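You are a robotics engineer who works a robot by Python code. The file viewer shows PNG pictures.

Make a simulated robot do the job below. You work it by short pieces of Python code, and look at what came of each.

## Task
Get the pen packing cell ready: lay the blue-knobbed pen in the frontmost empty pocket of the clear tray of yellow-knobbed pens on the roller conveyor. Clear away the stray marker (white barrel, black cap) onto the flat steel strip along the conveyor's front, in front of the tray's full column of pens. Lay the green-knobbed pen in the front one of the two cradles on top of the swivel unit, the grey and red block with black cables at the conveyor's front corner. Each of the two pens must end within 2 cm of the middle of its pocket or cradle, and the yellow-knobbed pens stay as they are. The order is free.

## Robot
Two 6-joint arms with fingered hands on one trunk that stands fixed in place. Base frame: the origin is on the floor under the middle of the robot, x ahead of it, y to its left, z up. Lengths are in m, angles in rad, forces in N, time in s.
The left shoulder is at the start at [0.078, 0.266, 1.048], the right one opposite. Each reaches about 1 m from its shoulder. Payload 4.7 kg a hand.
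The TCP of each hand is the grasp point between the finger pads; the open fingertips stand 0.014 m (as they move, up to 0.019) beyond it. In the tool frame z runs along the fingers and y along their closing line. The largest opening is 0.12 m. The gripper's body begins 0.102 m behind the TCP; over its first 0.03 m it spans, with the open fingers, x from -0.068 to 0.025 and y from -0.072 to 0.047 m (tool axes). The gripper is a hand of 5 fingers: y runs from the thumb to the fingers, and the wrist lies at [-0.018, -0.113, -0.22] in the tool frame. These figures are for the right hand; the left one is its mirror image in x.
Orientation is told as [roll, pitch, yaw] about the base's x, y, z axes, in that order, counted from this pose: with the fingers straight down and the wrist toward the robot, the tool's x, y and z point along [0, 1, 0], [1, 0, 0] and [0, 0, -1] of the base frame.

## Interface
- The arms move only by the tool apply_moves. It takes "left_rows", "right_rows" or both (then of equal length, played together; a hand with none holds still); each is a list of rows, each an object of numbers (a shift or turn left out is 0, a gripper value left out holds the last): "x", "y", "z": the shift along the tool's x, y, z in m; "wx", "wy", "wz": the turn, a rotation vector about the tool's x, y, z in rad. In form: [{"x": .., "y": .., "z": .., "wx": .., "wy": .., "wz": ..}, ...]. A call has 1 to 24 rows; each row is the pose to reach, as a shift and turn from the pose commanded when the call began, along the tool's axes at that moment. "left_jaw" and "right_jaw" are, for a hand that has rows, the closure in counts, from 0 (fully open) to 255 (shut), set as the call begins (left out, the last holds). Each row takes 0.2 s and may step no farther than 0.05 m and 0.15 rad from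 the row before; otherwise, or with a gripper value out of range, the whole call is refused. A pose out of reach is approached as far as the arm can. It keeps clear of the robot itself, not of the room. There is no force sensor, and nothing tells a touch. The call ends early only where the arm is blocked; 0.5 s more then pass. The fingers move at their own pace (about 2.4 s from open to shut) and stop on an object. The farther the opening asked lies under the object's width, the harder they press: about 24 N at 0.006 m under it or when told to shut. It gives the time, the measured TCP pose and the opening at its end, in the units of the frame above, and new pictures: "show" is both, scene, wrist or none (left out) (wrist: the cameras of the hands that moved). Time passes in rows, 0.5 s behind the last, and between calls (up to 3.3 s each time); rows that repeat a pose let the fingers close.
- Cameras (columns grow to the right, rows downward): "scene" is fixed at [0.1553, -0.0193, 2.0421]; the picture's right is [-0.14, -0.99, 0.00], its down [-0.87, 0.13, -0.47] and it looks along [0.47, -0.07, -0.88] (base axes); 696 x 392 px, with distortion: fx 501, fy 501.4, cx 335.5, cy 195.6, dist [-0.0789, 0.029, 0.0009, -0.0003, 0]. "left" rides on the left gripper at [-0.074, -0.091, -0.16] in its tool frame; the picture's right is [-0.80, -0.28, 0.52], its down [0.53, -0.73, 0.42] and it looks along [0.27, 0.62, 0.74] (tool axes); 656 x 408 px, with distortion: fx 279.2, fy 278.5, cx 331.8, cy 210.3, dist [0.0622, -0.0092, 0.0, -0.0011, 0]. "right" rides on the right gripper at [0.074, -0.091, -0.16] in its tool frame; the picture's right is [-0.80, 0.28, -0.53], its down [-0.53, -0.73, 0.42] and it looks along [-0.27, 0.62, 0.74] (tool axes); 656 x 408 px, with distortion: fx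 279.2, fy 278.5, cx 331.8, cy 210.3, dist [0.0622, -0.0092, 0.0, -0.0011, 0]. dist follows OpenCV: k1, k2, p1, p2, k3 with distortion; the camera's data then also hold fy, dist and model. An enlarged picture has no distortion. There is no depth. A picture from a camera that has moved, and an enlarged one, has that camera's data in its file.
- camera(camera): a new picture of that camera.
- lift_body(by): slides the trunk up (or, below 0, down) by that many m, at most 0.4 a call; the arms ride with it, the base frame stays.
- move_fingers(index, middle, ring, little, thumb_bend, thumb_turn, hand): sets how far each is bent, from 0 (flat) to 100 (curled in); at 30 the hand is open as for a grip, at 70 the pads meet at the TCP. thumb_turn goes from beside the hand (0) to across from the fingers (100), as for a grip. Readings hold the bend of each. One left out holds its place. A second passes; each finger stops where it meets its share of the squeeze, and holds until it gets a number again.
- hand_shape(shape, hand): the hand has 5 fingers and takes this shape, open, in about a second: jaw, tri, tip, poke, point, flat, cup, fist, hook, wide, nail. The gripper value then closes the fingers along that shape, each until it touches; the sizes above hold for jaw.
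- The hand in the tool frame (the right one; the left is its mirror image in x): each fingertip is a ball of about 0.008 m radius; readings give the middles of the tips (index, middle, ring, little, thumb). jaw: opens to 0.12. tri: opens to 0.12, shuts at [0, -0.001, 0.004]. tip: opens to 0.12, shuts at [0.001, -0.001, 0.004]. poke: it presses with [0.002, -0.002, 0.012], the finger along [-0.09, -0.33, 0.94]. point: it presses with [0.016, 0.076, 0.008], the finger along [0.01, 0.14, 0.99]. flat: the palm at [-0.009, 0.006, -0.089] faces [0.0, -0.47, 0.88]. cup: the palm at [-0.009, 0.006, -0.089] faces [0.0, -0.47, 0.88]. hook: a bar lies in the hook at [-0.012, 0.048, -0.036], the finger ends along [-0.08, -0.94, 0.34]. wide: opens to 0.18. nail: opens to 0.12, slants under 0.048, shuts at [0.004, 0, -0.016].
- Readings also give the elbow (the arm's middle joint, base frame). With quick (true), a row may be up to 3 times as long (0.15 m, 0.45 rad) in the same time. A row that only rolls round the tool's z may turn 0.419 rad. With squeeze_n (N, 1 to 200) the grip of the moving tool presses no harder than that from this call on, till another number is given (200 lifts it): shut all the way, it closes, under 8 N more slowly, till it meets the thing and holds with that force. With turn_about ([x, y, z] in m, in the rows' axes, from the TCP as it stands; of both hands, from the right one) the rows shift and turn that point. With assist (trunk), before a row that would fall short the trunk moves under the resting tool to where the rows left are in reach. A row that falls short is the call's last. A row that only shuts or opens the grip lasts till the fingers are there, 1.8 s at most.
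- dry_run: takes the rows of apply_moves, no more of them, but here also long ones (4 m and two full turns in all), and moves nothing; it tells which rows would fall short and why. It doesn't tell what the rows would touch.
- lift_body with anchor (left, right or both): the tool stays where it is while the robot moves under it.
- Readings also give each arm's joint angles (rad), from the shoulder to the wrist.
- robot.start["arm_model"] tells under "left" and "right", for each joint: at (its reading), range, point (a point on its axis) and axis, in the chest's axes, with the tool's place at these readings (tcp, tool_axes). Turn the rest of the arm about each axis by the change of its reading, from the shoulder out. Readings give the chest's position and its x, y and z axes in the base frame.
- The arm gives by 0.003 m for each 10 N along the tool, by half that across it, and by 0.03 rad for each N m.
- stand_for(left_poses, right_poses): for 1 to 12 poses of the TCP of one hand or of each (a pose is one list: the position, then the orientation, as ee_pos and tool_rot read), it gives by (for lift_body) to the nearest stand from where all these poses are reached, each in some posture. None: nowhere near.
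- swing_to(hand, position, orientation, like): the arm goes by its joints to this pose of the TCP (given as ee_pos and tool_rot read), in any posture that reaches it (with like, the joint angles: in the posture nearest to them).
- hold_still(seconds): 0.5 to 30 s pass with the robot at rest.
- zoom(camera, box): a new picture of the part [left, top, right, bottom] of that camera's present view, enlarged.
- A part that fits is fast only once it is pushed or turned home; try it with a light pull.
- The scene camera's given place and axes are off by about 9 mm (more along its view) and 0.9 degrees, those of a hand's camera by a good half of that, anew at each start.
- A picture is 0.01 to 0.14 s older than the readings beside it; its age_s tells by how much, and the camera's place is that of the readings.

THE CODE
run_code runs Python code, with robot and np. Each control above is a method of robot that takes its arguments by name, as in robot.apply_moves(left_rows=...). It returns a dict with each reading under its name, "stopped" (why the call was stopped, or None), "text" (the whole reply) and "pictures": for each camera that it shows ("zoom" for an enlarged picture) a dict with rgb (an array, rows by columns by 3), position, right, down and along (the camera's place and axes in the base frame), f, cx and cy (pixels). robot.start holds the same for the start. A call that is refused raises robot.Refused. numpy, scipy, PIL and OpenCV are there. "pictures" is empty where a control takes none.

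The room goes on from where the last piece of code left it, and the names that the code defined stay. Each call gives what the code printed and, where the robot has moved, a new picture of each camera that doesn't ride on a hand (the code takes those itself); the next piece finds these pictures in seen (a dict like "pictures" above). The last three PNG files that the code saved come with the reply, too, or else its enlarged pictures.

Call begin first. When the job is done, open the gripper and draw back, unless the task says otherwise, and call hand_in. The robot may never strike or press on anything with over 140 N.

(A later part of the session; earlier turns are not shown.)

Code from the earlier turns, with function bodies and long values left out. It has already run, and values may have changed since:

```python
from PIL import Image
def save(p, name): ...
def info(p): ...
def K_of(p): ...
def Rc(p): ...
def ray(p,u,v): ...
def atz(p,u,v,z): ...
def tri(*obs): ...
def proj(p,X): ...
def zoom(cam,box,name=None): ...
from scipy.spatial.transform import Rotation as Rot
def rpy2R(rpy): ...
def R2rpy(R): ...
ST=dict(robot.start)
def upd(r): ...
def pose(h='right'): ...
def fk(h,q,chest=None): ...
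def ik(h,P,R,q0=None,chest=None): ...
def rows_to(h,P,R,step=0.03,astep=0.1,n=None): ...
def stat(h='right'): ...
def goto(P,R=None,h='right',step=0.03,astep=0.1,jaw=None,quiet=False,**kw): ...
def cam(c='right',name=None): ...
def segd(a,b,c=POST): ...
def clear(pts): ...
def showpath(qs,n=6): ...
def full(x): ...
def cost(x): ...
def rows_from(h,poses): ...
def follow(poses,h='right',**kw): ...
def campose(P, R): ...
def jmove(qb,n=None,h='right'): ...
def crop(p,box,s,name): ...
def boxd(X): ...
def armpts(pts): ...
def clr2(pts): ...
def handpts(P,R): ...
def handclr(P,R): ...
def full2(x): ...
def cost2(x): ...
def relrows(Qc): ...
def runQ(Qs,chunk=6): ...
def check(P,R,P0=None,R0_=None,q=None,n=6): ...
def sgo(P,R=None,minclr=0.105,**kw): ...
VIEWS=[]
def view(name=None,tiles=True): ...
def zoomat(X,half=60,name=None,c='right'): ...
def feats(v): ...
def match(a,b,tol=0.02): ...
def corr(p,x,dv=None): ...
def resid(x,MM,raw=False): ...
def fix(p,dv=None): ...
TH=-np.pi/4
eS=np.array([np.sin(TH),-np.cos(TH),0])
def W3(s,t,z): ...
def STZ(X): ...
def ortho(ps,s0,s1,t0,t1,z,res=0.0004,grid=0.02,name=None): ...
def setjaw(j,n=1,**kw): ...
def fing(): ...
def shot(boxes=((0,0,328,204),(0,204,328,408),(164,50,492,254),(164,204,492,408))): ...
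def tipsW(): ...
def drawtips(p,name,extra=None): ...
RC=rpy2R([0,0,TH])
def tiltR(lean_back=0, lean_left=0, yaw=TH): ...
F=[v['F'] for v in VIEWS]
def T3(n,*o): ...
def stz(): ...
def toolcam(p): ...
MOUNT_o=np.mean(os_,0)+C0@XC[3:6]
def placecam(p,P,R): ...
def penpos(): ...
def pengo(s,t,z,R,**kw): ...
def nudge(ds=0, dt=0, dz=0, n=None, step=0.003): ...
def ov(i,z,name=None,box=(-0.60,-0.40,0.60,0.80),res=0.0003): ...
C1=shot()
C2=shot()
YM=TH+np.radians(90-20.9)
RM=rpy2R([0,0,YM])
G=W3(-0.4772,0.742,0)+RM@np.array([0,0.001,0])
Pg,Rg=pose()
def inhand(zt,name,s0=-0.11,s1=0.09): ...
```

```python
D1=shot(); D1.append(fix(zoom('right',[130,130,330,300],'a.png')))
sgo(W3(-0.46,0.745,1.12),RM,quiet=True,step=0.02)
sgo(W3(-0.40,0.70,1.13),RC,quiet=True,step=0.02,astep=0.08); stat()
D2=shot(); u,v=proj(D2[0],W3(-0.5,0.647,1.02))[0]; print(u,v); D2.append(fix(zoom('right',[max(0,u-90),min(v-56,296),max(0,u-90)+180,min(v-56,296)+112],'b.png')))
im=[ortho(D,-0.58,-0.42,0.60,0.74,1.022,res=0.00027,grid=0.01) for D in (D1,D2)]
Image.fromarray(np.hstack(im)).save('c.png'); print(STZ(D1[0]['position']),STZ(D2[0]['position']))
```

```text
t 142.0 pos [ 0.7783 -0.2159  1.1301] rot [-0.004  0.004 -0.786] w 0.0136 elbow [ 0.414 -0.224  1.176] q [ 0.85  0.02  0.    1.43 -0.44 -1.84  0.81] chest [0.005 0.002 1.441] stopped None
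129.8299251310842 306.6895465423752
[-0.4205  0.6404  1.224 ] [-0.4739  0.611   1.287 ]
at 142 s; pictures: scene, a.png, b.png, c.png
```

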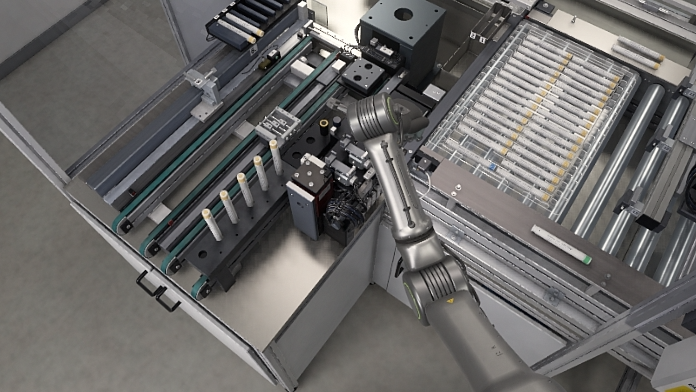

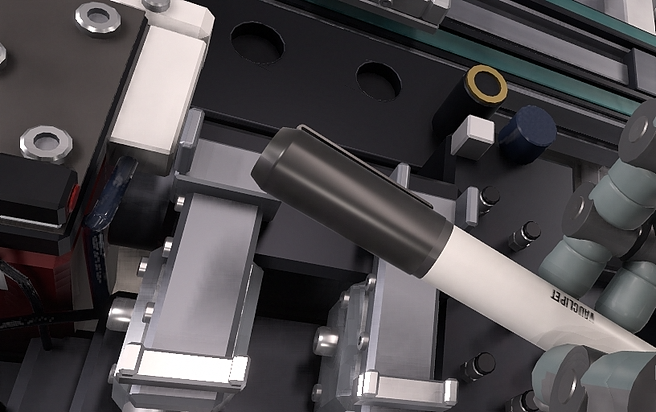

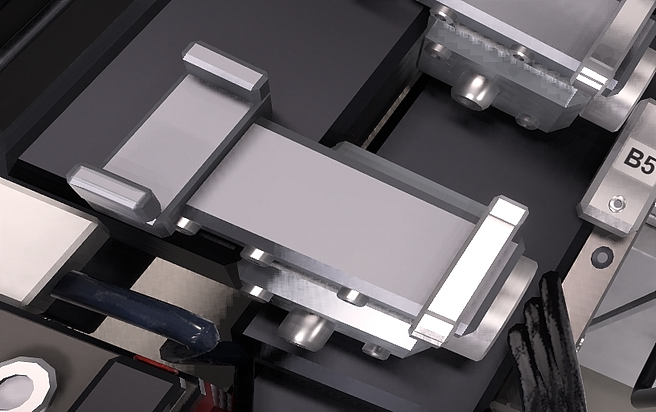

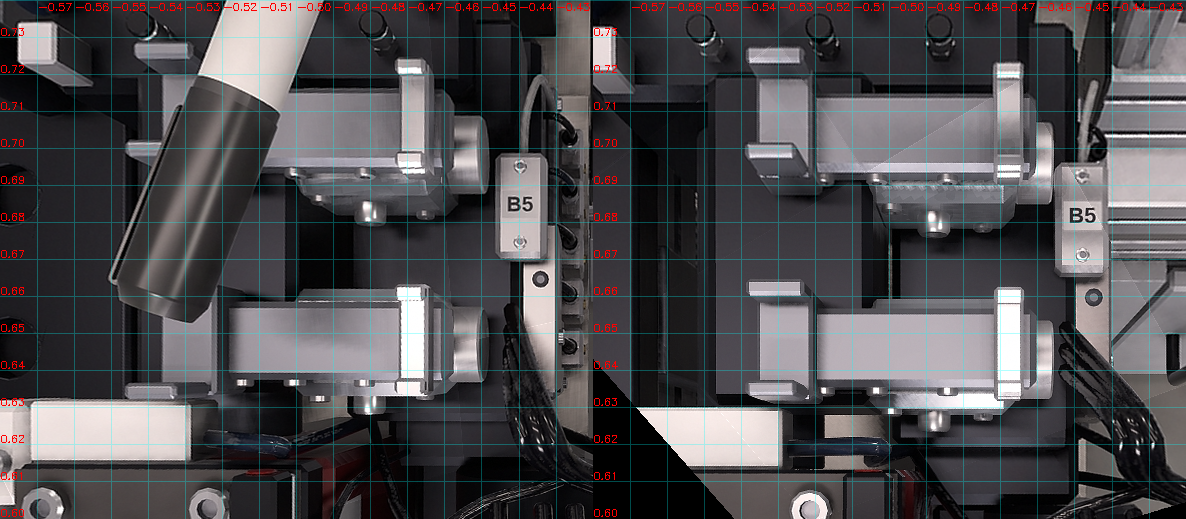

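```python
PEN=np.array([0.029,0.0,0.0055])
pengo(-0.30,0.78,1.11,RC,step=0.025)
pengo(-0.124,0.8135,1.03,RC,step=0.025)
pengo(-0.124,0.8135,0.975,RC,step=0.012); stat(); print(clr2(fk('right',ST['right_joint angles'])[2]))
E1=shot(); save(E1[0],'a.png'); inhand(0.0055,'b.png')
ortho(E1,-0.26,0.14,0.75,0.96,0.958,name='c.png');
```

```text
pen [-0.2999  0.7777  1.1088] rot err [ 0.      0.0057 -0.0006] w 0.0136
pen [-0.1262  0.8135  1.0283] rot err [ 0.0007 -0.0021 -0.0026] w 0.0139
pen [-0.1235  0.8133  0.9753] rot err [ 0.0007 -0.0021 -0.0026] w 0.0139
t 148.3 pos [ 0.6418 -0.5082  0.9807] rot [ 0.002 -0.001 -0.788] w 0.0139 elbow [ 0.233 -0.477  1.102] q [ 0.31  0.53  0.    1.69  0.06 -1.55  0.85] chest [0.004 0.    1.44 ] stopped None
(np.float64(0.18583681859117449), np.float64(0.16954574324892874))
at 148 s; pictures: scene, a.png, b.png, c.png
```

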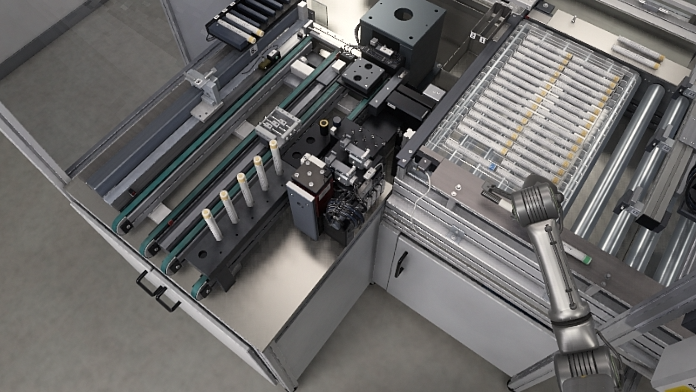

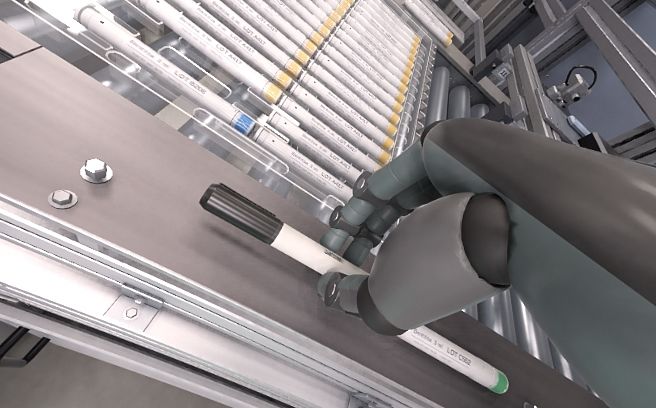

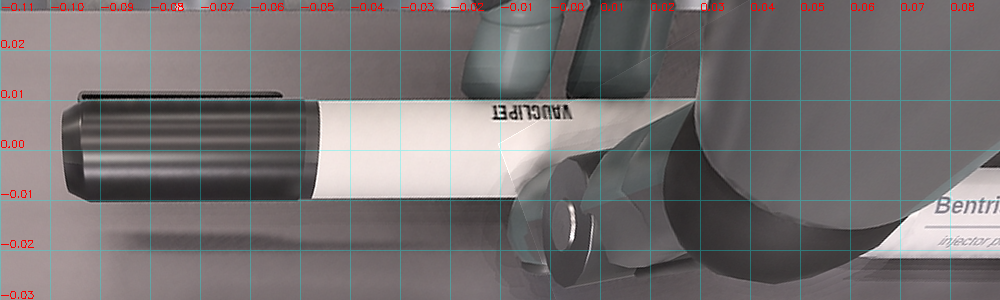

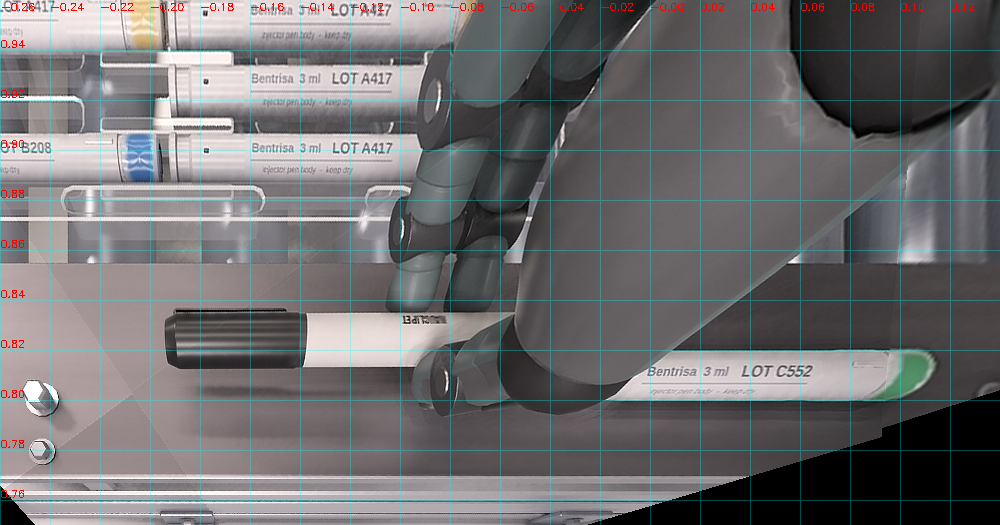

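```python
nudge(0,0,-0.013,step=0.004)
nudge(0,0,-0.005,step=0.0017); stz()
inhand(0.0055,'a.png'); zoom('right',[170,150,400,320],'b.png');
```

```text
pen [-0.124   0.8121  0.9621] rot [0.002, -0.001, -0.788] w 0.0139 None []
pen [-0.1226  0.8137  0.9575] rot [0.002, -0.001, -0.788] w 0.0139 None []
STZ [-0.0936  0.8136  0.9629] rot [0.002, -0.001, -0.788] w 0.0139 tips [[-0.1052, 0.8278, 0.9588], [-0.084, 0.8279, 0.9586], [-0.0938, 0.7977, 0.9603]]
at 151 s; pictures: scene, a.png, b.png
```

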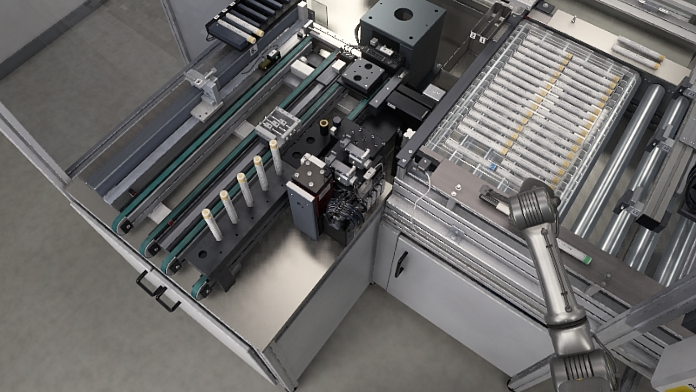

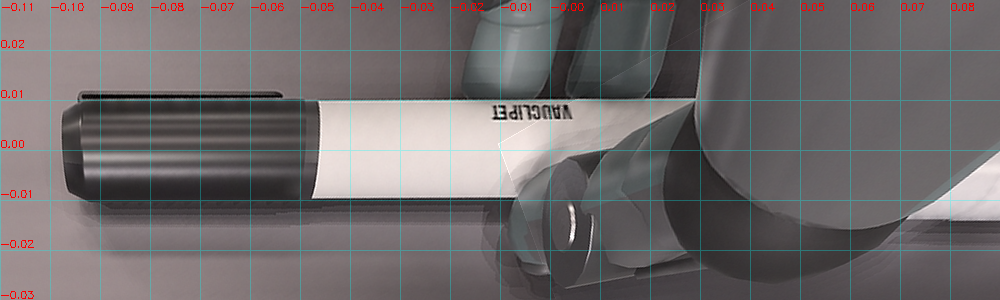

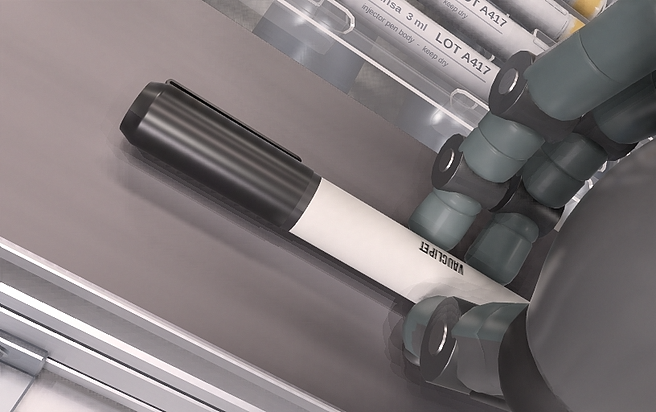

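```python
nudge(0,0,-0.0015,step=0.00075); stz()
setjaw(205,3); fing()
a=zoom('right',[170,150,400,320],'a.png')
setjaw(180,3); fing()
b=zoom('right',[170,150,400,320],'b.png');
```

```text
pen [-0.1236  0.8126  0.9578] rot [0.002, -0.003, -0.788] w 0.0139 None []
STZ [-0.0946  0.8125  0.9632] rot [0.002, -0.003, -0.788] w 0.0139 tips [[-0.1062, 0.8267, 0.9592], [-0.085, 0.8268, 0.9589], [-0.0948, 0.7966, 0.9606]]
tri w 0.0234 bend [62.0, 62.0, 95.0, 96.0, 62.0, 100.0] tips [[0.0108, 0.0199, 0.0051], [-0.0098, 0.02, 0.0051], [-0.0296, -0.009, -0.0663], [-0.0432, -0.0085, -0.0742], [-0.0004, -0.0211, 0.0034]]
tri w 0.0343 bend [58.0, 58.0, 95.0, 96.0, 58.0, 100.0] tips [[0.0113, 0.0266, 0.0044], [-0.0097, 0.0265, 0.0047], [-0.0296, -0.009, -0.0663], [-0.0432, -0.0085, -0.0742], [0.0001, -0.0273, 0.0022]]
at 154 s; pictures: scene, a.png, b.png
```

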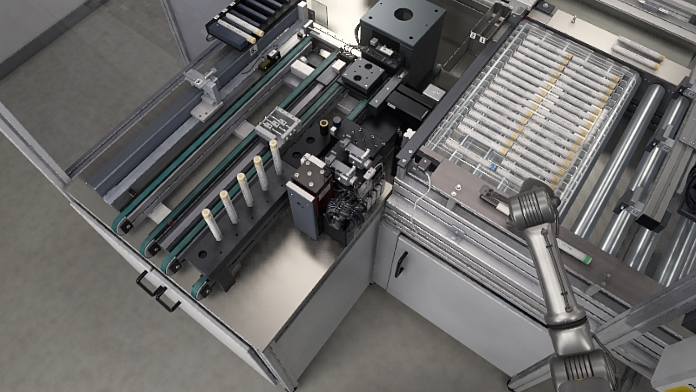

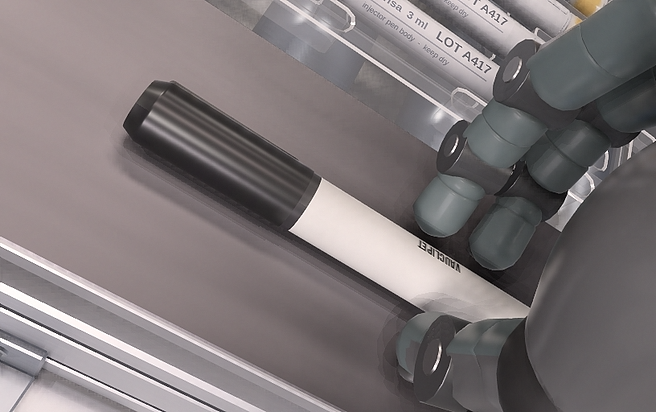

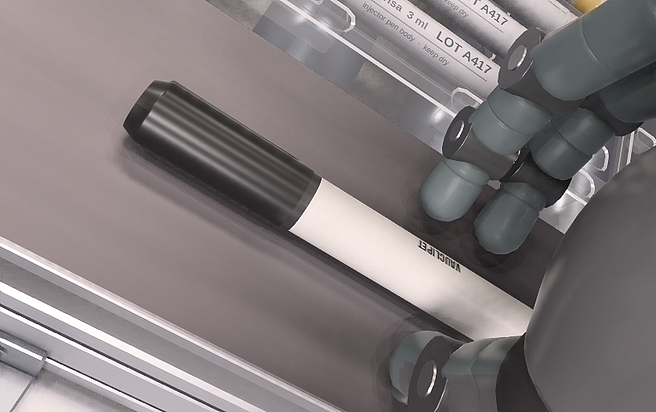

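```python
nudge(0,0,0.06,step=0.012)
E2=shot(); ortho(E2,-0.26,0.14,0.75,0.87,0.958,name='a.png')
ims=[]
for z in [1.014,1.020,1.026,1.034]:
    a=ortho([F[2]['full']]+VIEWS[2]['FT']+[F[2]['cr']],-0.58,-0.44,0.615,0.675,z,res=0.00016,grid=0); b=ortho(D2,-0.58,-0.44,0.615,0.675,z,res=0.00016,grid=0)
    ims.append(np.dstack([a.mean(2),b.mean(2),b.mean(2)]).astype(np.uint8))
Image.fromarray(np.vstack(ims)).save('b.png')
im=[ortho(D,-0.58,-0.44,0.60,0.675,1.02,res=0.00016,grid=0.01) for D in ([F[1]['full']]+VIEWS[1]['FT']+[F[1]['cr']],D1,D2)]
Image.fromarray(np.vstack(im)).save('c.png')
```

```text
pen [-0.1231  0.8136  1.0168] rot [0.004, -0.003, -0.788] w 0.0343 None []
at 156 s; pictures: scene, a.png, b.png, c.png
```

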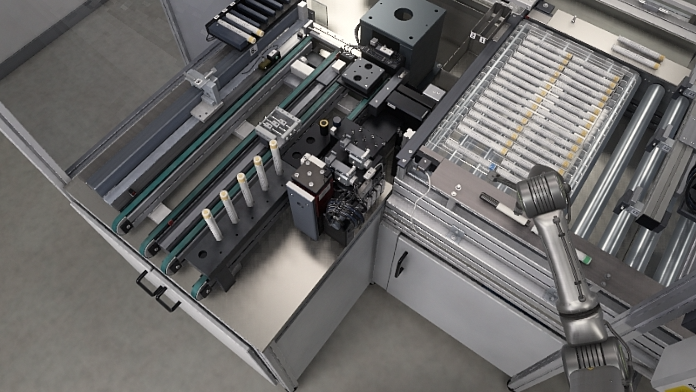

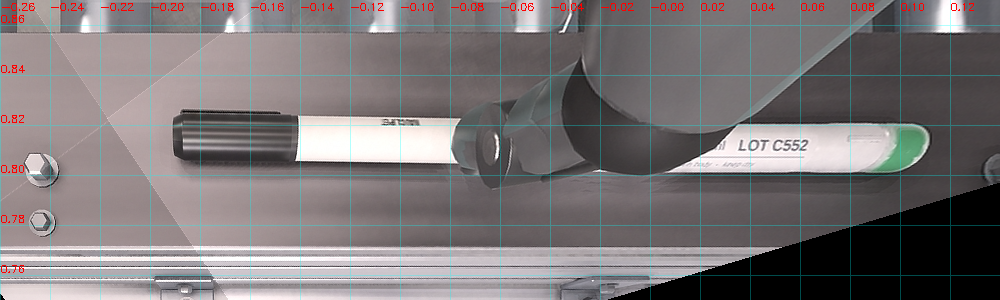

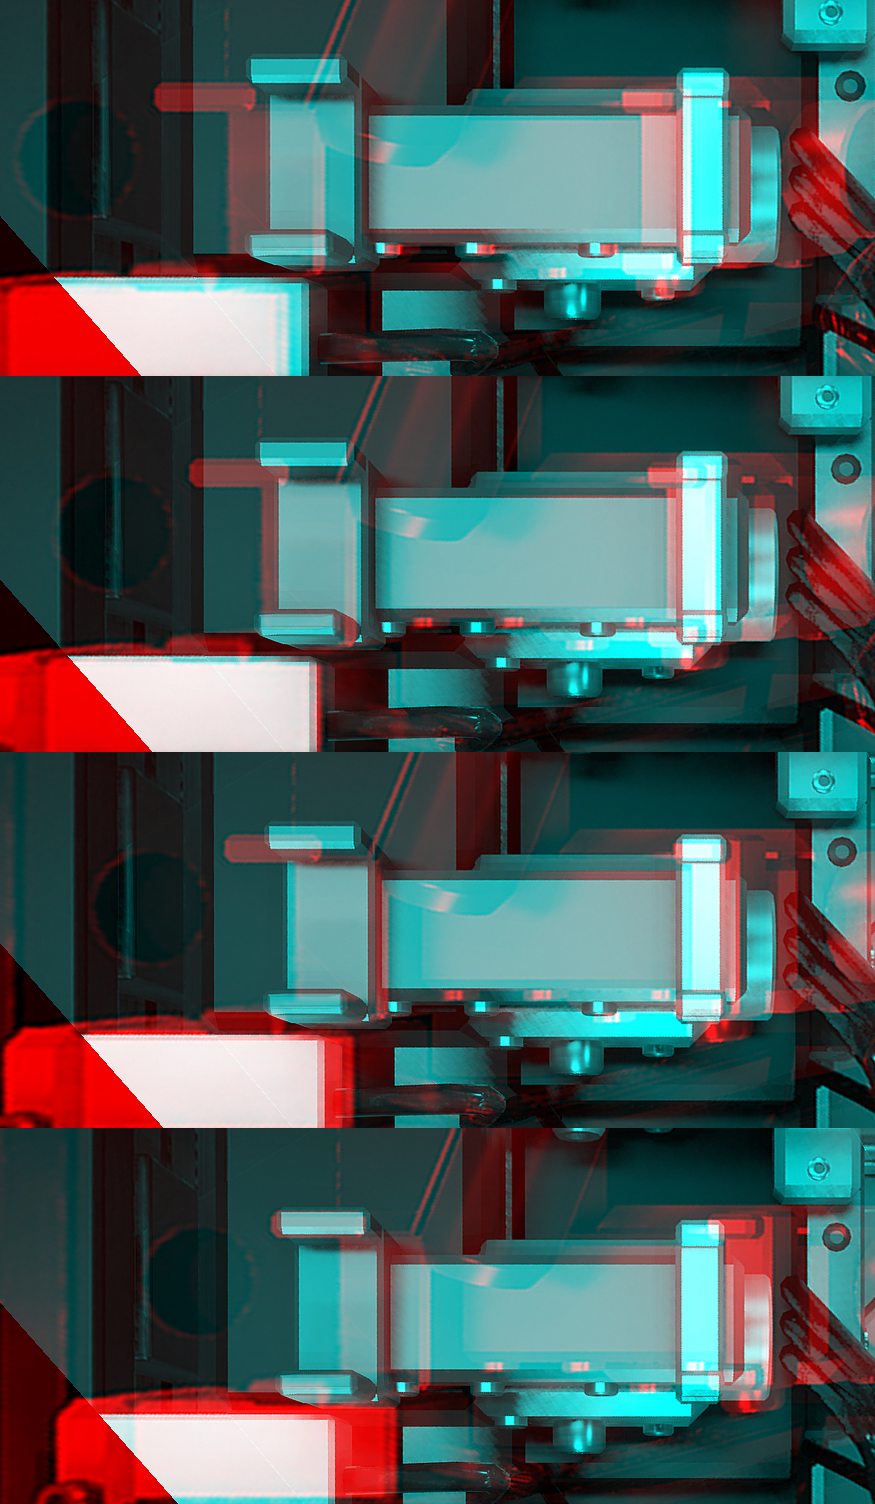

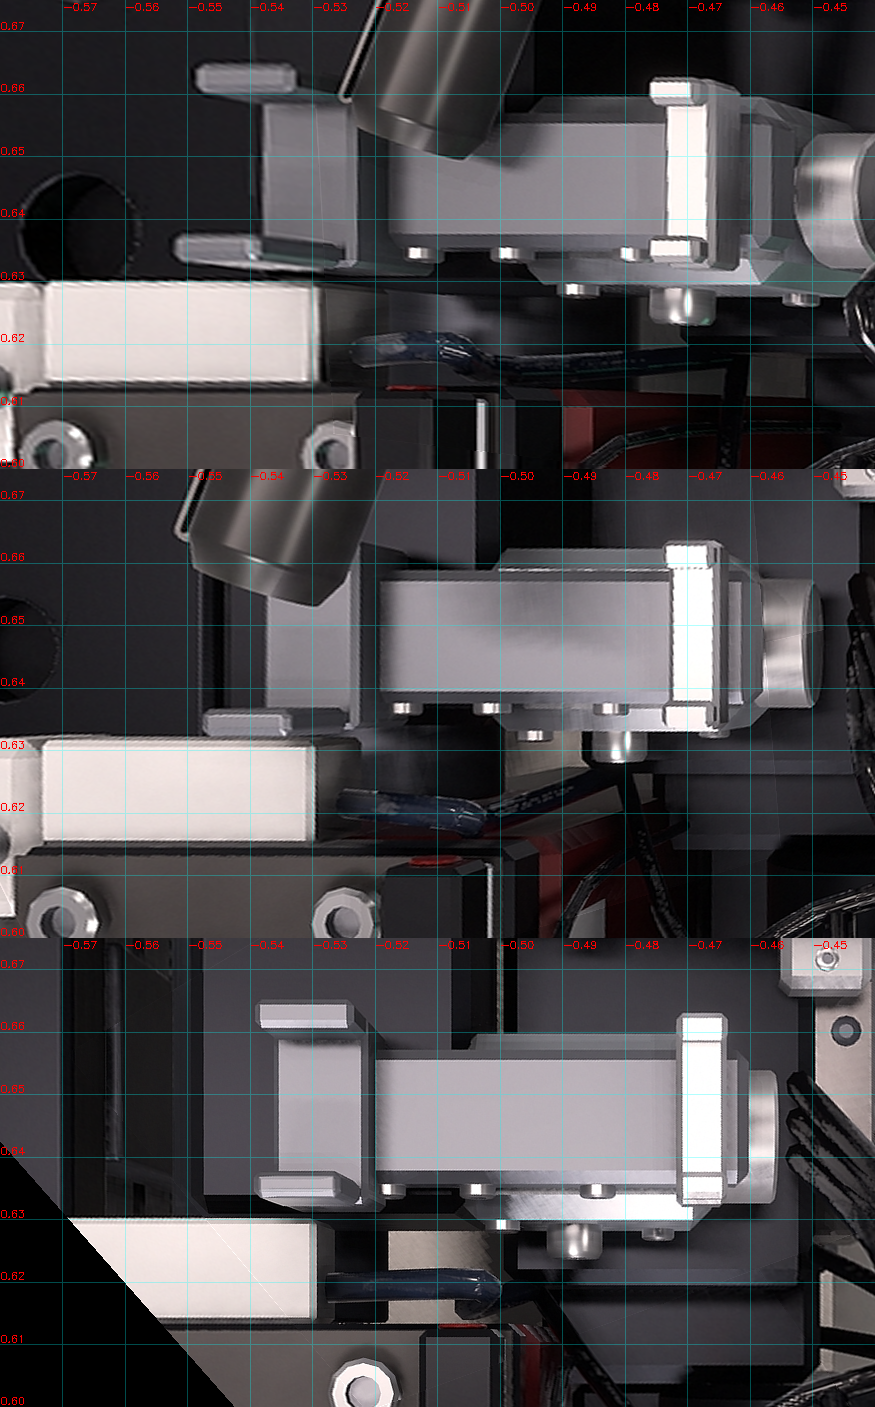

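```python
for cz in [1.44,1.46]:
  for sg in [0.032,0.017,0.005]:
    for ll in [0,0.1,0.2]:
      o=[]
      for z in [0.963,0.985,1.0]:
        q,e,pts=ik('right',W3(sg,0.811,z),tiltR(0,ll),chest=[0.004,0,cz]); o.append((np.round(clr2(pts),3).tolist(),round(float(e),3)))
      print(cz,sg,ll,o,STZ(pts[3]).round(2))
for lb in [0,0.2]:
  for z in [1.036,1.1]:
    q,e,pts=ik('right',W3(-0.51,0.649,z),tiltR(lb,0),chest=[0.004,0,1.46]); print(lb,z,q.round(2),round(e,4),STZ(pts[[3,4,5]]).round(2).tolist())
T3('plate bolt',(D1[-1],46,143),(F[1]['full'],*proj(F[1]['full'],W3(-0.527,0.603,1.02))[0]),(D2[-1],18,388))
for z in [1.02,1.03,1.04]:
    pass
ims=[ortho(D,-0.60,-0.36,0.52,0.68,1.025,res=0.0003,grid=0.02) for D in ([F[1]['full']]+VIEWS[1]['FT'],[F[2]['full']]+VIEWS[2]['FT'],C2)]
Image.fromarray(np.vstack(ims)).save('c.png')
```

```text
1.44 0.032 0 [([0.111, 0.078], 0.0), ([0.106, 0.07], 0.0), ([0.101, 0.064], 0.0)] [0.31 0.51 1.15]
1.44 0.032 0.1 [([0.123, 0.096], 0.0), ([0.118, 0.088], 0.0), ([0.114, 0.081], 0.0)] [0.28 0.51 1.14]
1.44 0.032 0.2 [([0.138, 0.113], 0.0), ([0.131, 0.104], 0.0), ([0.127, 0.098], 0.0)] [0.26 0.51 1.13]
1.44 0.017 0 [([0.119, 0.09], 0.0), ([0.114, 0.082], 0.0), ([0.11, 0.077], 0.0)] [0.29 0.51 1.15]
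1.44 0.017 0.1 [([0.133, 0.107], 0.0), ([0.127, 0.098], 0.0), ([0.122, 0.091], 0.0)] [0.27 0.51 1.13]
1.44 0.017 0.2 [([0.147, 0.124], 0.0), ([0.141, 0.116], 0.0), ([0.136, 0.111], 0.0)] [0.24 0.51 1.12]
1.44 0.005 0 [([0.127, 0.1], 0.0), ([0.121, 0.091], 0.0), ([0.117, 0.084], 0.0)] [0.28 0.51 1.14]
1.44 0.005 0.1 [([0.14, 0.116], 0.0), ([0.134, 0.107], 0.0), ([0.129, 0.101], 0.0)] [0.25 0.51 1.13]
1.44 0.005 0.2 [([0.155, 0.134], 0.0), ([0.148, 0.126], 0.0), ([0.143, 0.119], 0.0)] [0.23 0.51 1.12]
1.46 0.032 0 [([0.115, 0.086], 0.0), ([0.111, 0.078], 0.0), ([0.107, 0.072], 0.0)] [0.3  0.5  1.16]
1.46 0.032 0.1 [([0.129, 0.103], 0.0), ([0.123, 0.095], 0.0), ([0.119, 0.09], 0.0)] [0.28 0.5  1.15]
1.46 0.032 0.2 [([0.143, 0.121], 0.0), ([0.137, 0.112], 0.0), ([0.133, 0.106], 0.0)] [0.26 0.5  1.14]
1.46 0.017 0 [([0.125, 0.097], 0.0), ([0.119, 0.089], 0.0), ([0.115, 0.084], 0.0)] [0.29 0.5  1.16]
1.46 0.017 0.1 [([0.138, 0.115], 0.0), ([0.133, 0.106], 0.0), ([0.128, 0.1], 0.0)] [0.26 0.5  1.15]
1.46 0.017 0.2 [([0.153, 0.132], 0.0), ([0.146, 0.123], 0.0), ([0.142, 0.118], 0.0)] [0.24 0.5  1.14]
1.46 0.005 0 [([0.132, 0.107], 0.0), ([0.126, 0.099], 0.0), ([0.123, 0.093], 0.0)] [0.27 0.5  1.15]
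1.46 0.005 0.1 [([0.146, 0.124], 0.0), ([0.14, 0.115], 0.0), ([0.135, 0.109], 0.0)] [0.25 0.5  1.14]
1.46 0.005 0.2 [([0.16, 0.141], 0.0), ([0.155, 0.133], 0.0), ([0.15, 0.128], 0.0)] [0.23 0.5  1.13]
0 1.036 [ 0.94 -0.15  0.    0.88 -0.56 -1.48  1.12] 0.0 [[-0.19, 0.4, 1.22], [-0.29, 0.45, 1.21], [-0.49, 0.54, 1.26]]
0 1.1 [ 0.98 -0.14  0.    1.   -0.54 -1.62  1.04] 0.0 [[-0.2, 0.41, 1.24], [-0.3, 0.45, 1.24], [-0.49, 0.54, 1.32]]
0.2 1.036 [ 1.03 -0.07  0.    0.76 -0.3  -1.53  1.1 ] 0.0 [[-0.2, 0.44, 1.26], [-0.3, 0.49, 1.24], [-0.49, 0.58, 1.27]]
0.2 1.1 [ 1.06 -0.06  0.    0.89 -0.28 -1.68  1.05] 0.0 [[-0.2, 0.44, 1.27], [-0.3, 0.49, 1.27], [-0.49, 0.58, 1.34]]
plate bolt [-0.5202  0.6034  1.0285] [0.0006, 0.0004, 0.0003]
at 156 s; pictures: c.png
```

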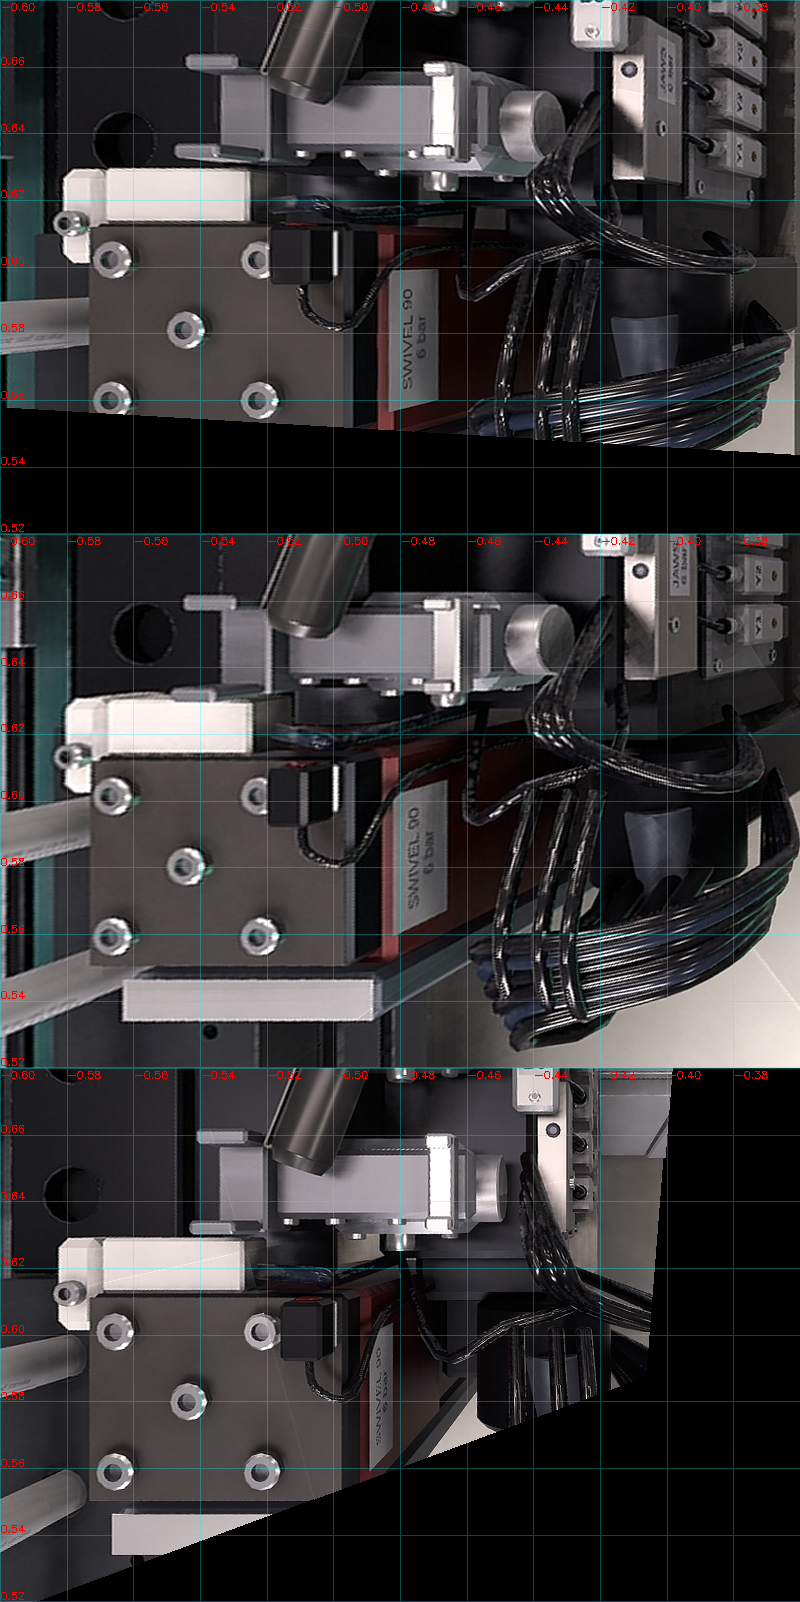

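```python
upd(robot.lift_body(by=0.018)); stat()
RG=tiltR(0,0.15)
setjaw(165,2)
sgo(W3(-0.06,0.812,1.0),RG,quiet=True,step=0.015); stz()
print(check(W3(0.028,0.812,0.99),RG))
sgo(W3(0.0,0.812,0.992),RG,quiet=True,step=0.012,minclr=0.1); stz(); print(clr2(fk('right',ST['right_joint angles'])[2]))
E3=shot(); ortho(E3,-0.14,0.14,0.76,0.87,0.958,res=0.0003,grid=0.01,name='a.png')
zoom('scene',[560,270,696,392],'b.png');
```

```text
t 157.0 pos [ 0.6421 -0.5084  1.0389] rot [ 0.002 -0.001 -0.788] w 0.0343 elbow [ 0.245 -0.488  1.133] q [ 0.34  0.57  0.    1.75  0.1  -1.65  0.86] chest [0.004 0.001 1.458] stopped None
STZ [-0.0599  0.8124  1.0002] rot [-0.146, -0.006, -0.786] w 0.042 tips [[-0.0698, 0.8412, 0.9942], [-0.0491, 0.8428, 0.9971], [-0.0594, 0.7822, 0.997]]
{'q': array([ 0.1492,  0.6965,  0.    ,  1.7644,  0.1319, -1.5596,  0.8227]), 'clr': array([0.1304, 0.1034]), 'err': np.float64(3.383047306783514e-11), 'lim': np.float64(0.3808168601634243), 'elbow': array([ 0.1667, -0.5371,  1.1404])}
STZ [0.0007 0.8125 0.9929] rot [-0.153, 0.0, -0.783] w 0.042 tips [[-0.0092, 0.8412, 0.9866], [0.0114, 0.8429, 0.9897], [0.0014, 0.7823, 0.9899]]
(np.float64(0.14612283225061928), np.float64(0.12274888075488931))
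at 161 s; pictures: scene, a.png, b.png
```

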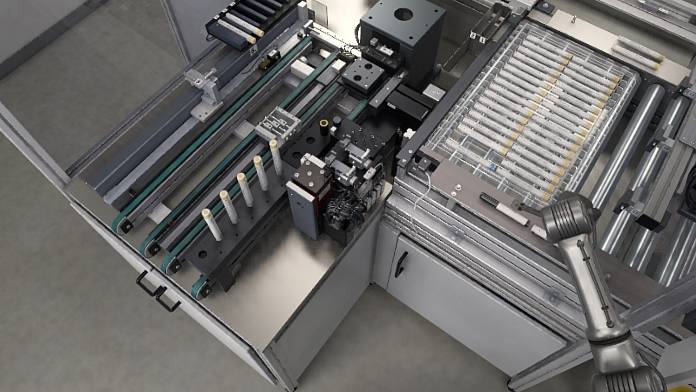

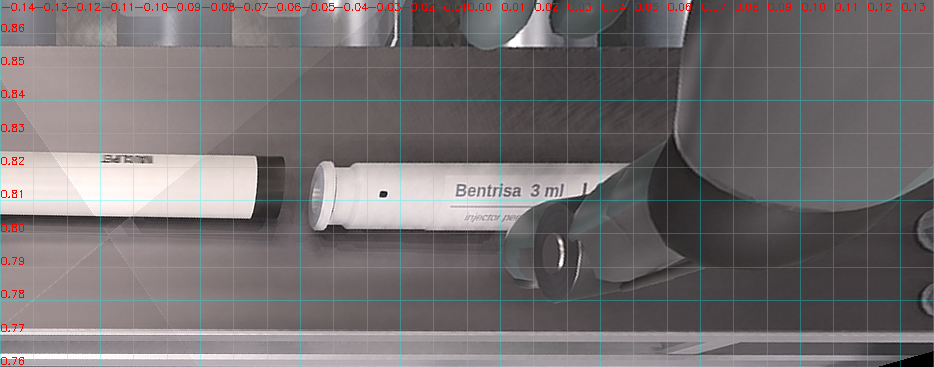

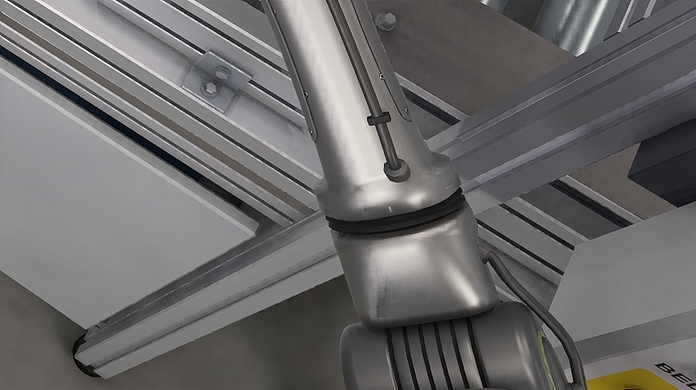

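```python
sgo(W3(0.026,0.8125,0.982),RG,quiet=True,step=0.007,minclr=0.1); stz(); print(clr2(fk('right',ST['right_joint angles'])[2]))
zoom('scene',[560,270,696,392],'b.png')
sgo(W3(0.026,0.8125,0.968),RG,quiet=True,step=0.004,minclr=0.1); stz()
P,R=pose(); nudge(0,0,0.9635-P[2],step=0.0015); stz()
drawtips(fix(zoom('right',[200,170,440,350])),'a.png')
```

```text
STZ [0.0264 0.8116 0.9843] rot [-0.154, 0.002, -0.785] w 0.042 tips [[0.0166, 0.8404, 0.978], [0.0372, 0.842, 0.9811], [0.027, 0.7814, 0.9813]]
(np.float64(0.1336592449756635), np.float64(0.10722681379433924))
STZ [0.0259 0.8126 0.9646] rot [-0.144, 0.001, -0.786] w 0.042 tips [[0.016, 0.8414, 0.9584], [0.0367, 0.843, 0.9613], [0.0264, 0.7824, 0.9616]]
pen [-0.0032  0.8127  0.9539] rot [-0.145, 0.004, -0.786] w 0.042 None []
STZ [0.0247 0.8127 0.9635] rot [-0.145, 0.004, -0.786] w 0.042 tips [[0.0148, 0.8415, 0.9572], [0.0355, 0.8431, 0.9601], [0.0252, 0.7825, 0.9606]]
at 164 s; pictures: scene, b.png, a.png
```

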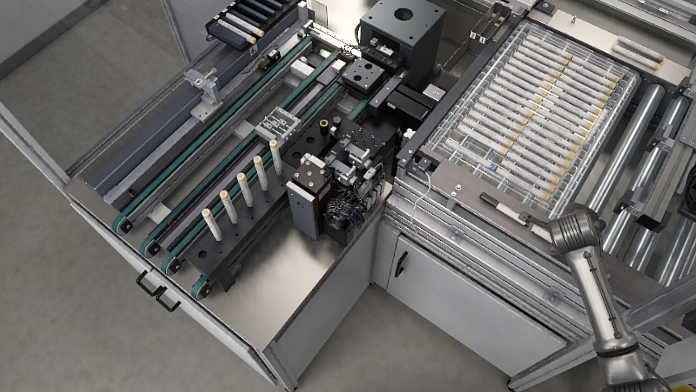

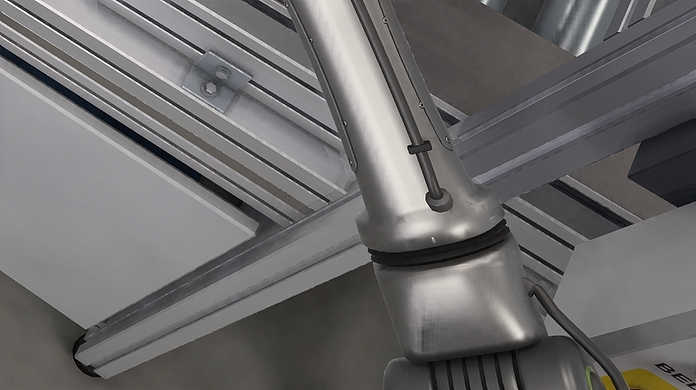

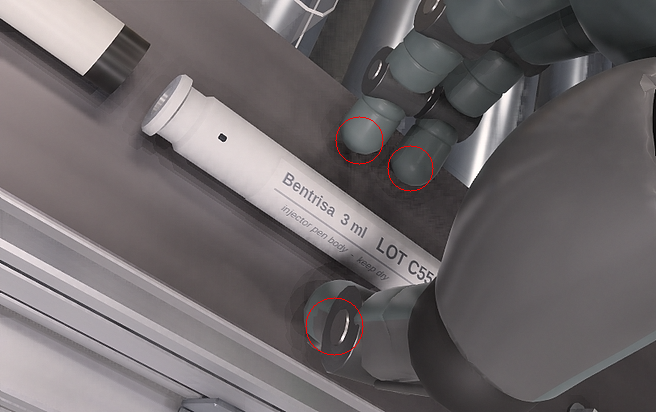

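```python
nudge(0,0,-0.001); 
setjaw(255,4,squeeze_n=10); fing(); stz()
Pg,Rg=pose()
G1=[cam('right'),zoom('right',[190,170,400,320],'a.png')]
nudge(-0.004,0,0.012,step=0.004); 
nudge(-0.03,0,0.016,step=0.008); fing()
G2=[cam('right'),zoom('right',[190,170,400,320],'b.png')]
Image.fromarray(np.vstack([ortho([placecam(p,Pg,Rg) for p in G],-0.06,0.12,0.78,0.84,0.958,res=0.0002,grid=0.01) for G in (G1,G2)])).save('c.png')
```

```text
pen [-0.0024  0.8134  0.954 ] rot [-0.145, 0.004, -0.786] w 0.042 None []
tri w 0.0109 bend [67.0, 68.0, 100.0, 100.0, 65.0, 100.0] tips [[0.0106, 0.0118, 0.0054], [-0.01, 0.0115, 0.0045], [-0.0303, -0.0067, -0.0769], [-0.0427, -0.0065, -0.0828], [0.0001, -0.0174, 0.0047]]
STZ [0.0257 0.8132 0.9637] rot [-0.146, 0.004, -0.786] w 0.0109 tips [[0.016, 0.825, 0.9568], [0.0362, 0.8247, 0.9607], [0.0262, 0.7958, 0.9591]]
pen [-0.0065  0.8124  0.9643] rot [-0.145, 0.004, -0.786] w 0.0109 None []
pen [-0.0365  0.8134  0.9829] rot [-0.145, 0.004, -0.786] w 0.0101 None []
tri w 0.0101 bend [67.0, 67.0, 100.0, 100.0, 65.0, 100.0] tips [[0.0106, 0.0118, 0.0054], [-0.0107, 0.0121, 0.0052], [-0.0291, -0.0053, -0.0782], [-0.0447, -0.0071, -0.084], [0.0001, -0.0174, 0.0047]]
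at 170 s; pictures: scene, a.png, b.png, c.png
```

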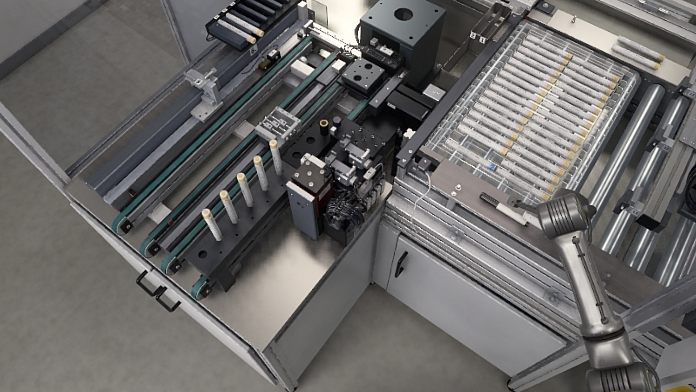

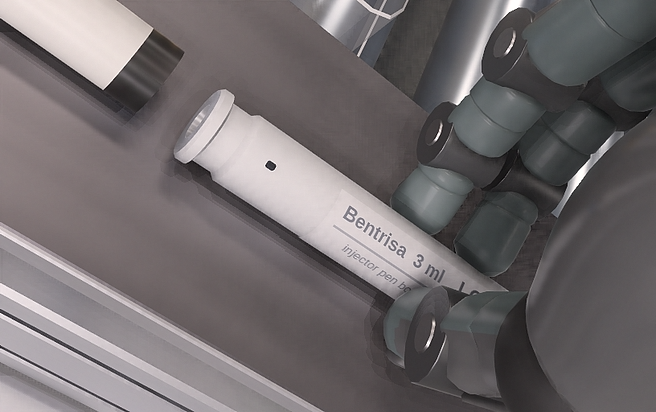

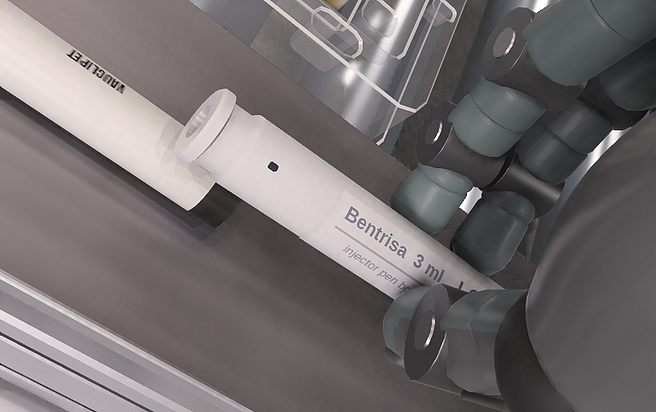

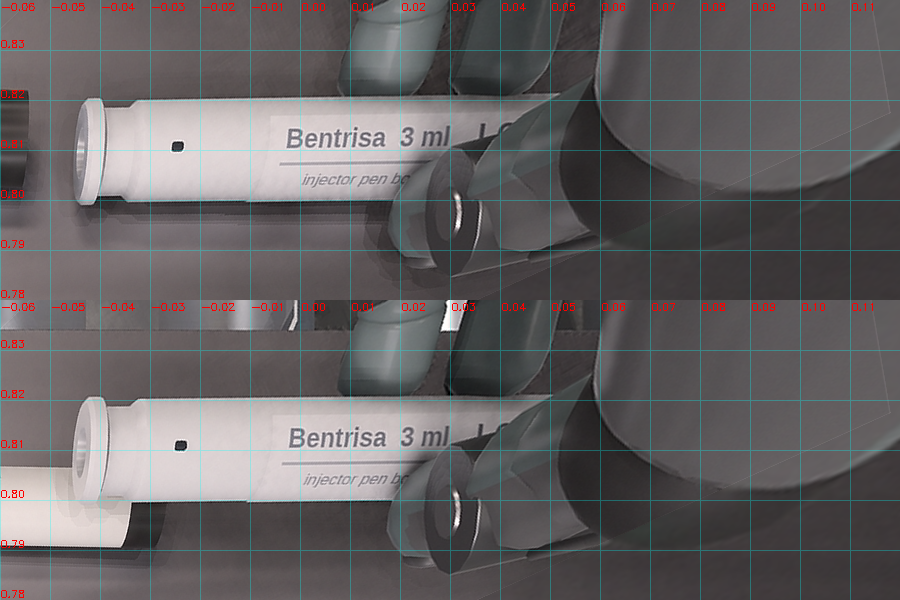

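```python
PEN=Rg.T@(W3(0.032,0.810,0.958)-Pg); PDIR=Rg.T@eS; print(PEN,PDIR)
pengo(-0.10,0.81,1.03,Rg,step=0.015)
pengo(-0.30,0.78,1.10,Rg,step=0.025)
T3('standing pen top',(C2[0],131,14),(F[2]['full'],269,61))
RP=Rot.from_rotvec(-eS*0.15).as_matrix()@Rg
Pp=W3(-0.495,0.647,1.032)-RP@PEN
print('camera at place',STZ(Pp+RP@MOUNT_o),'pen dir',STZ(RP@PDIR))
print(check(W3(-0.495,0.647,1.09)-RP@PEN,RP))
print(ik('right',Pp,RP)[:2])
```

```text
[-0.0054 -0.0032  0.0066] [-0.9894  0.0006  0.1455]
pen [-0.1017  0.8092  1.0311] rot err [0. 0. 0.] w 0.0109
pen [-0.2983  0.778   1.0976] rot err [0. 0. 0.] w 0.011
standing pen top [-0.6821  0.569   1.0434] [0.0006, 0.0006]
camera at place [-0.5978  0.5823  1.1941] pen dir [ 1. -0.  0.]
{'q': array([ 1.1186, -0.0786,  0.    ,  0.7578, -0.3803, -1.6905,  1.0068]), 'clr': array([0.3877, 0.3762]), 'err': np.float64(4.171020025002971e-11), 'lim': np.float64(0.2085647025051507), 'elbow': array([ 0.4656, -0.1541,  1.2866])}
(array([ 1.103 , -0.09  ,  0.    ,  0.6139, -0.389 , -1.5456,  1.071 ]), np.float64(1.2964206239642935e-10))
at 174 s; pictures: scene
```

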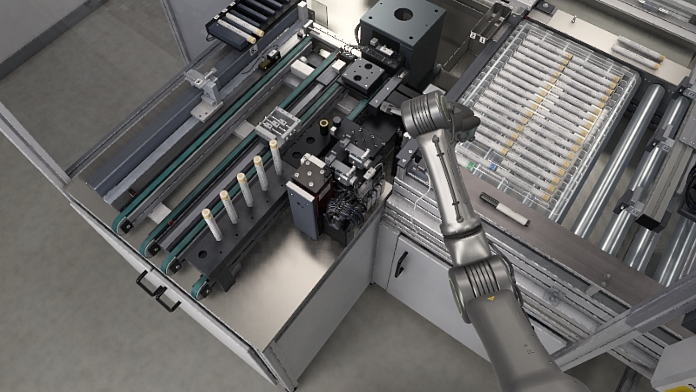

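```python
pengo(-0.4935,0.647,1.10,RP,step=0.025)
pengo(-0.4935,0.647,1.06,RP,step=0.01); stat(); stz()
H1=shot(boxes=((164,50,492,254),(170,170,420,330))); save(H1[-1],'a.png')
ortho(H1,-0.60,-0.40,0.59,0.73,1.027,res=0.00022,grid=0.01,name='b.png')
G3=[cam('right'),zoom('right',[190,170,400,320])]
Image.fromarray(np.vstack([ortho([placecam(p,Pg,Rg) for p in G],-0.06,0.12,0.78,0.84,0.958,res=0.0002,grid=0.01) for G in (G1,G3)])).save('c.png')
```

```text
pen [-0.4944  0.647   1.0995] rot err [-0.0028 -0.0043 -0.0052] w 0.0109
pen [-0.4936  0.6467  1.0594] rot err [-0.0042 -0.0015  0.0063] w 0.0109
t 178.9 pos [ 0.8136 -0.1066  1.0646] rot [-0.148  0.15  -0.78 ] w 0.0109 elbow [ 0.459 -0.156  1.279] q [ 1.1  -0.08  0.    0.72 -0.39 -1.63  1.02] chest [0.006 0.003 1.459] stopped None
STZ [-0.4999  0.6507  1.0646] rot [-0.148, 0.15, -0.78] w 0.0109 tips [[-0.5089, 0.6628, 1.0574], [-0.4881, 0.6624, 1.0594], [-0.4996, 0.6341, 1.064]]
at 179 s; pictures: scene, a.png, b.png, c.png
```

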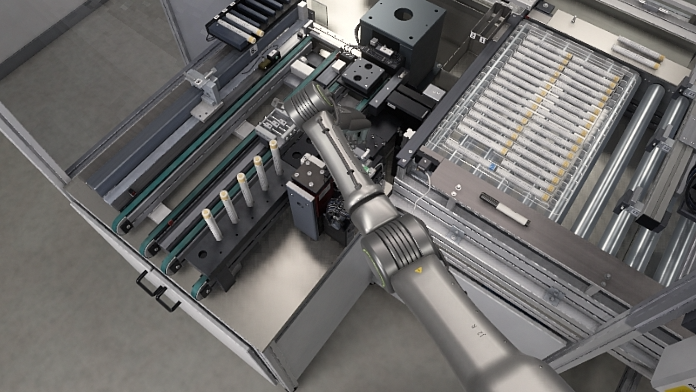

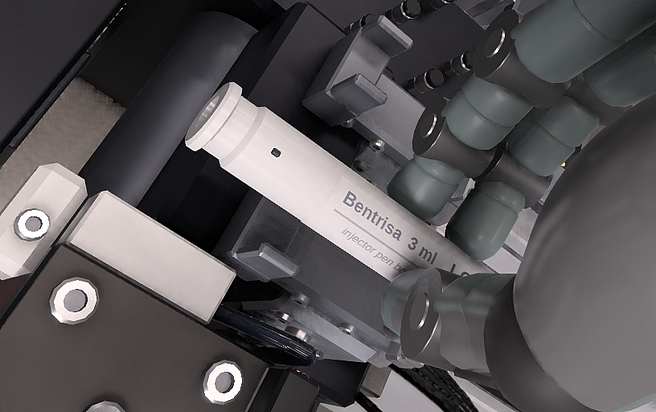

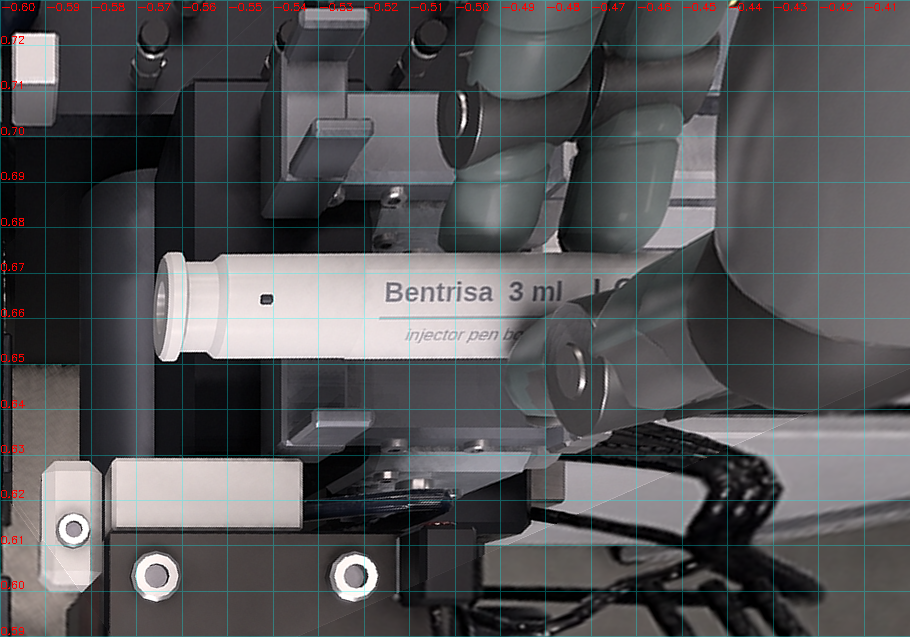

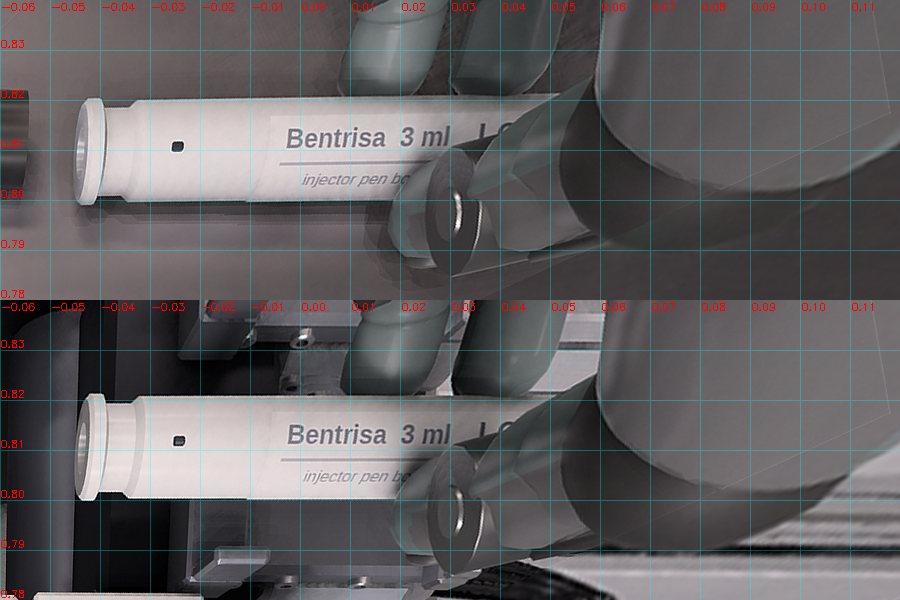

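```python
nudge(0.0005,0,-0.018,step=0.004); stz()
H2=shot(boxes=((164,50,492,254),(170,170,420,330))); save(H2[-1],'a.png')
ortho(H2,-0.60,-0.40,0.59,0.73,1.036,res=0.00022,grid=0.01,name='b.png');
```

```text
pen [-0.493   0.6484  1.0426] rot [-0.148, 0.15, -0.78] w 0.0109 None []
STZ [-0.4994  0.6524  1.0478] rot [-0.148, 0.15, -0.78] w 0.0109 tips [[-0.5083, 0.6645, 1.0406], [-0.4875, 0.6641, 1.0426], [-0.499, 0.6358, 1.0472]]
at 180 s; pictures: scene, a.png, b.png
```

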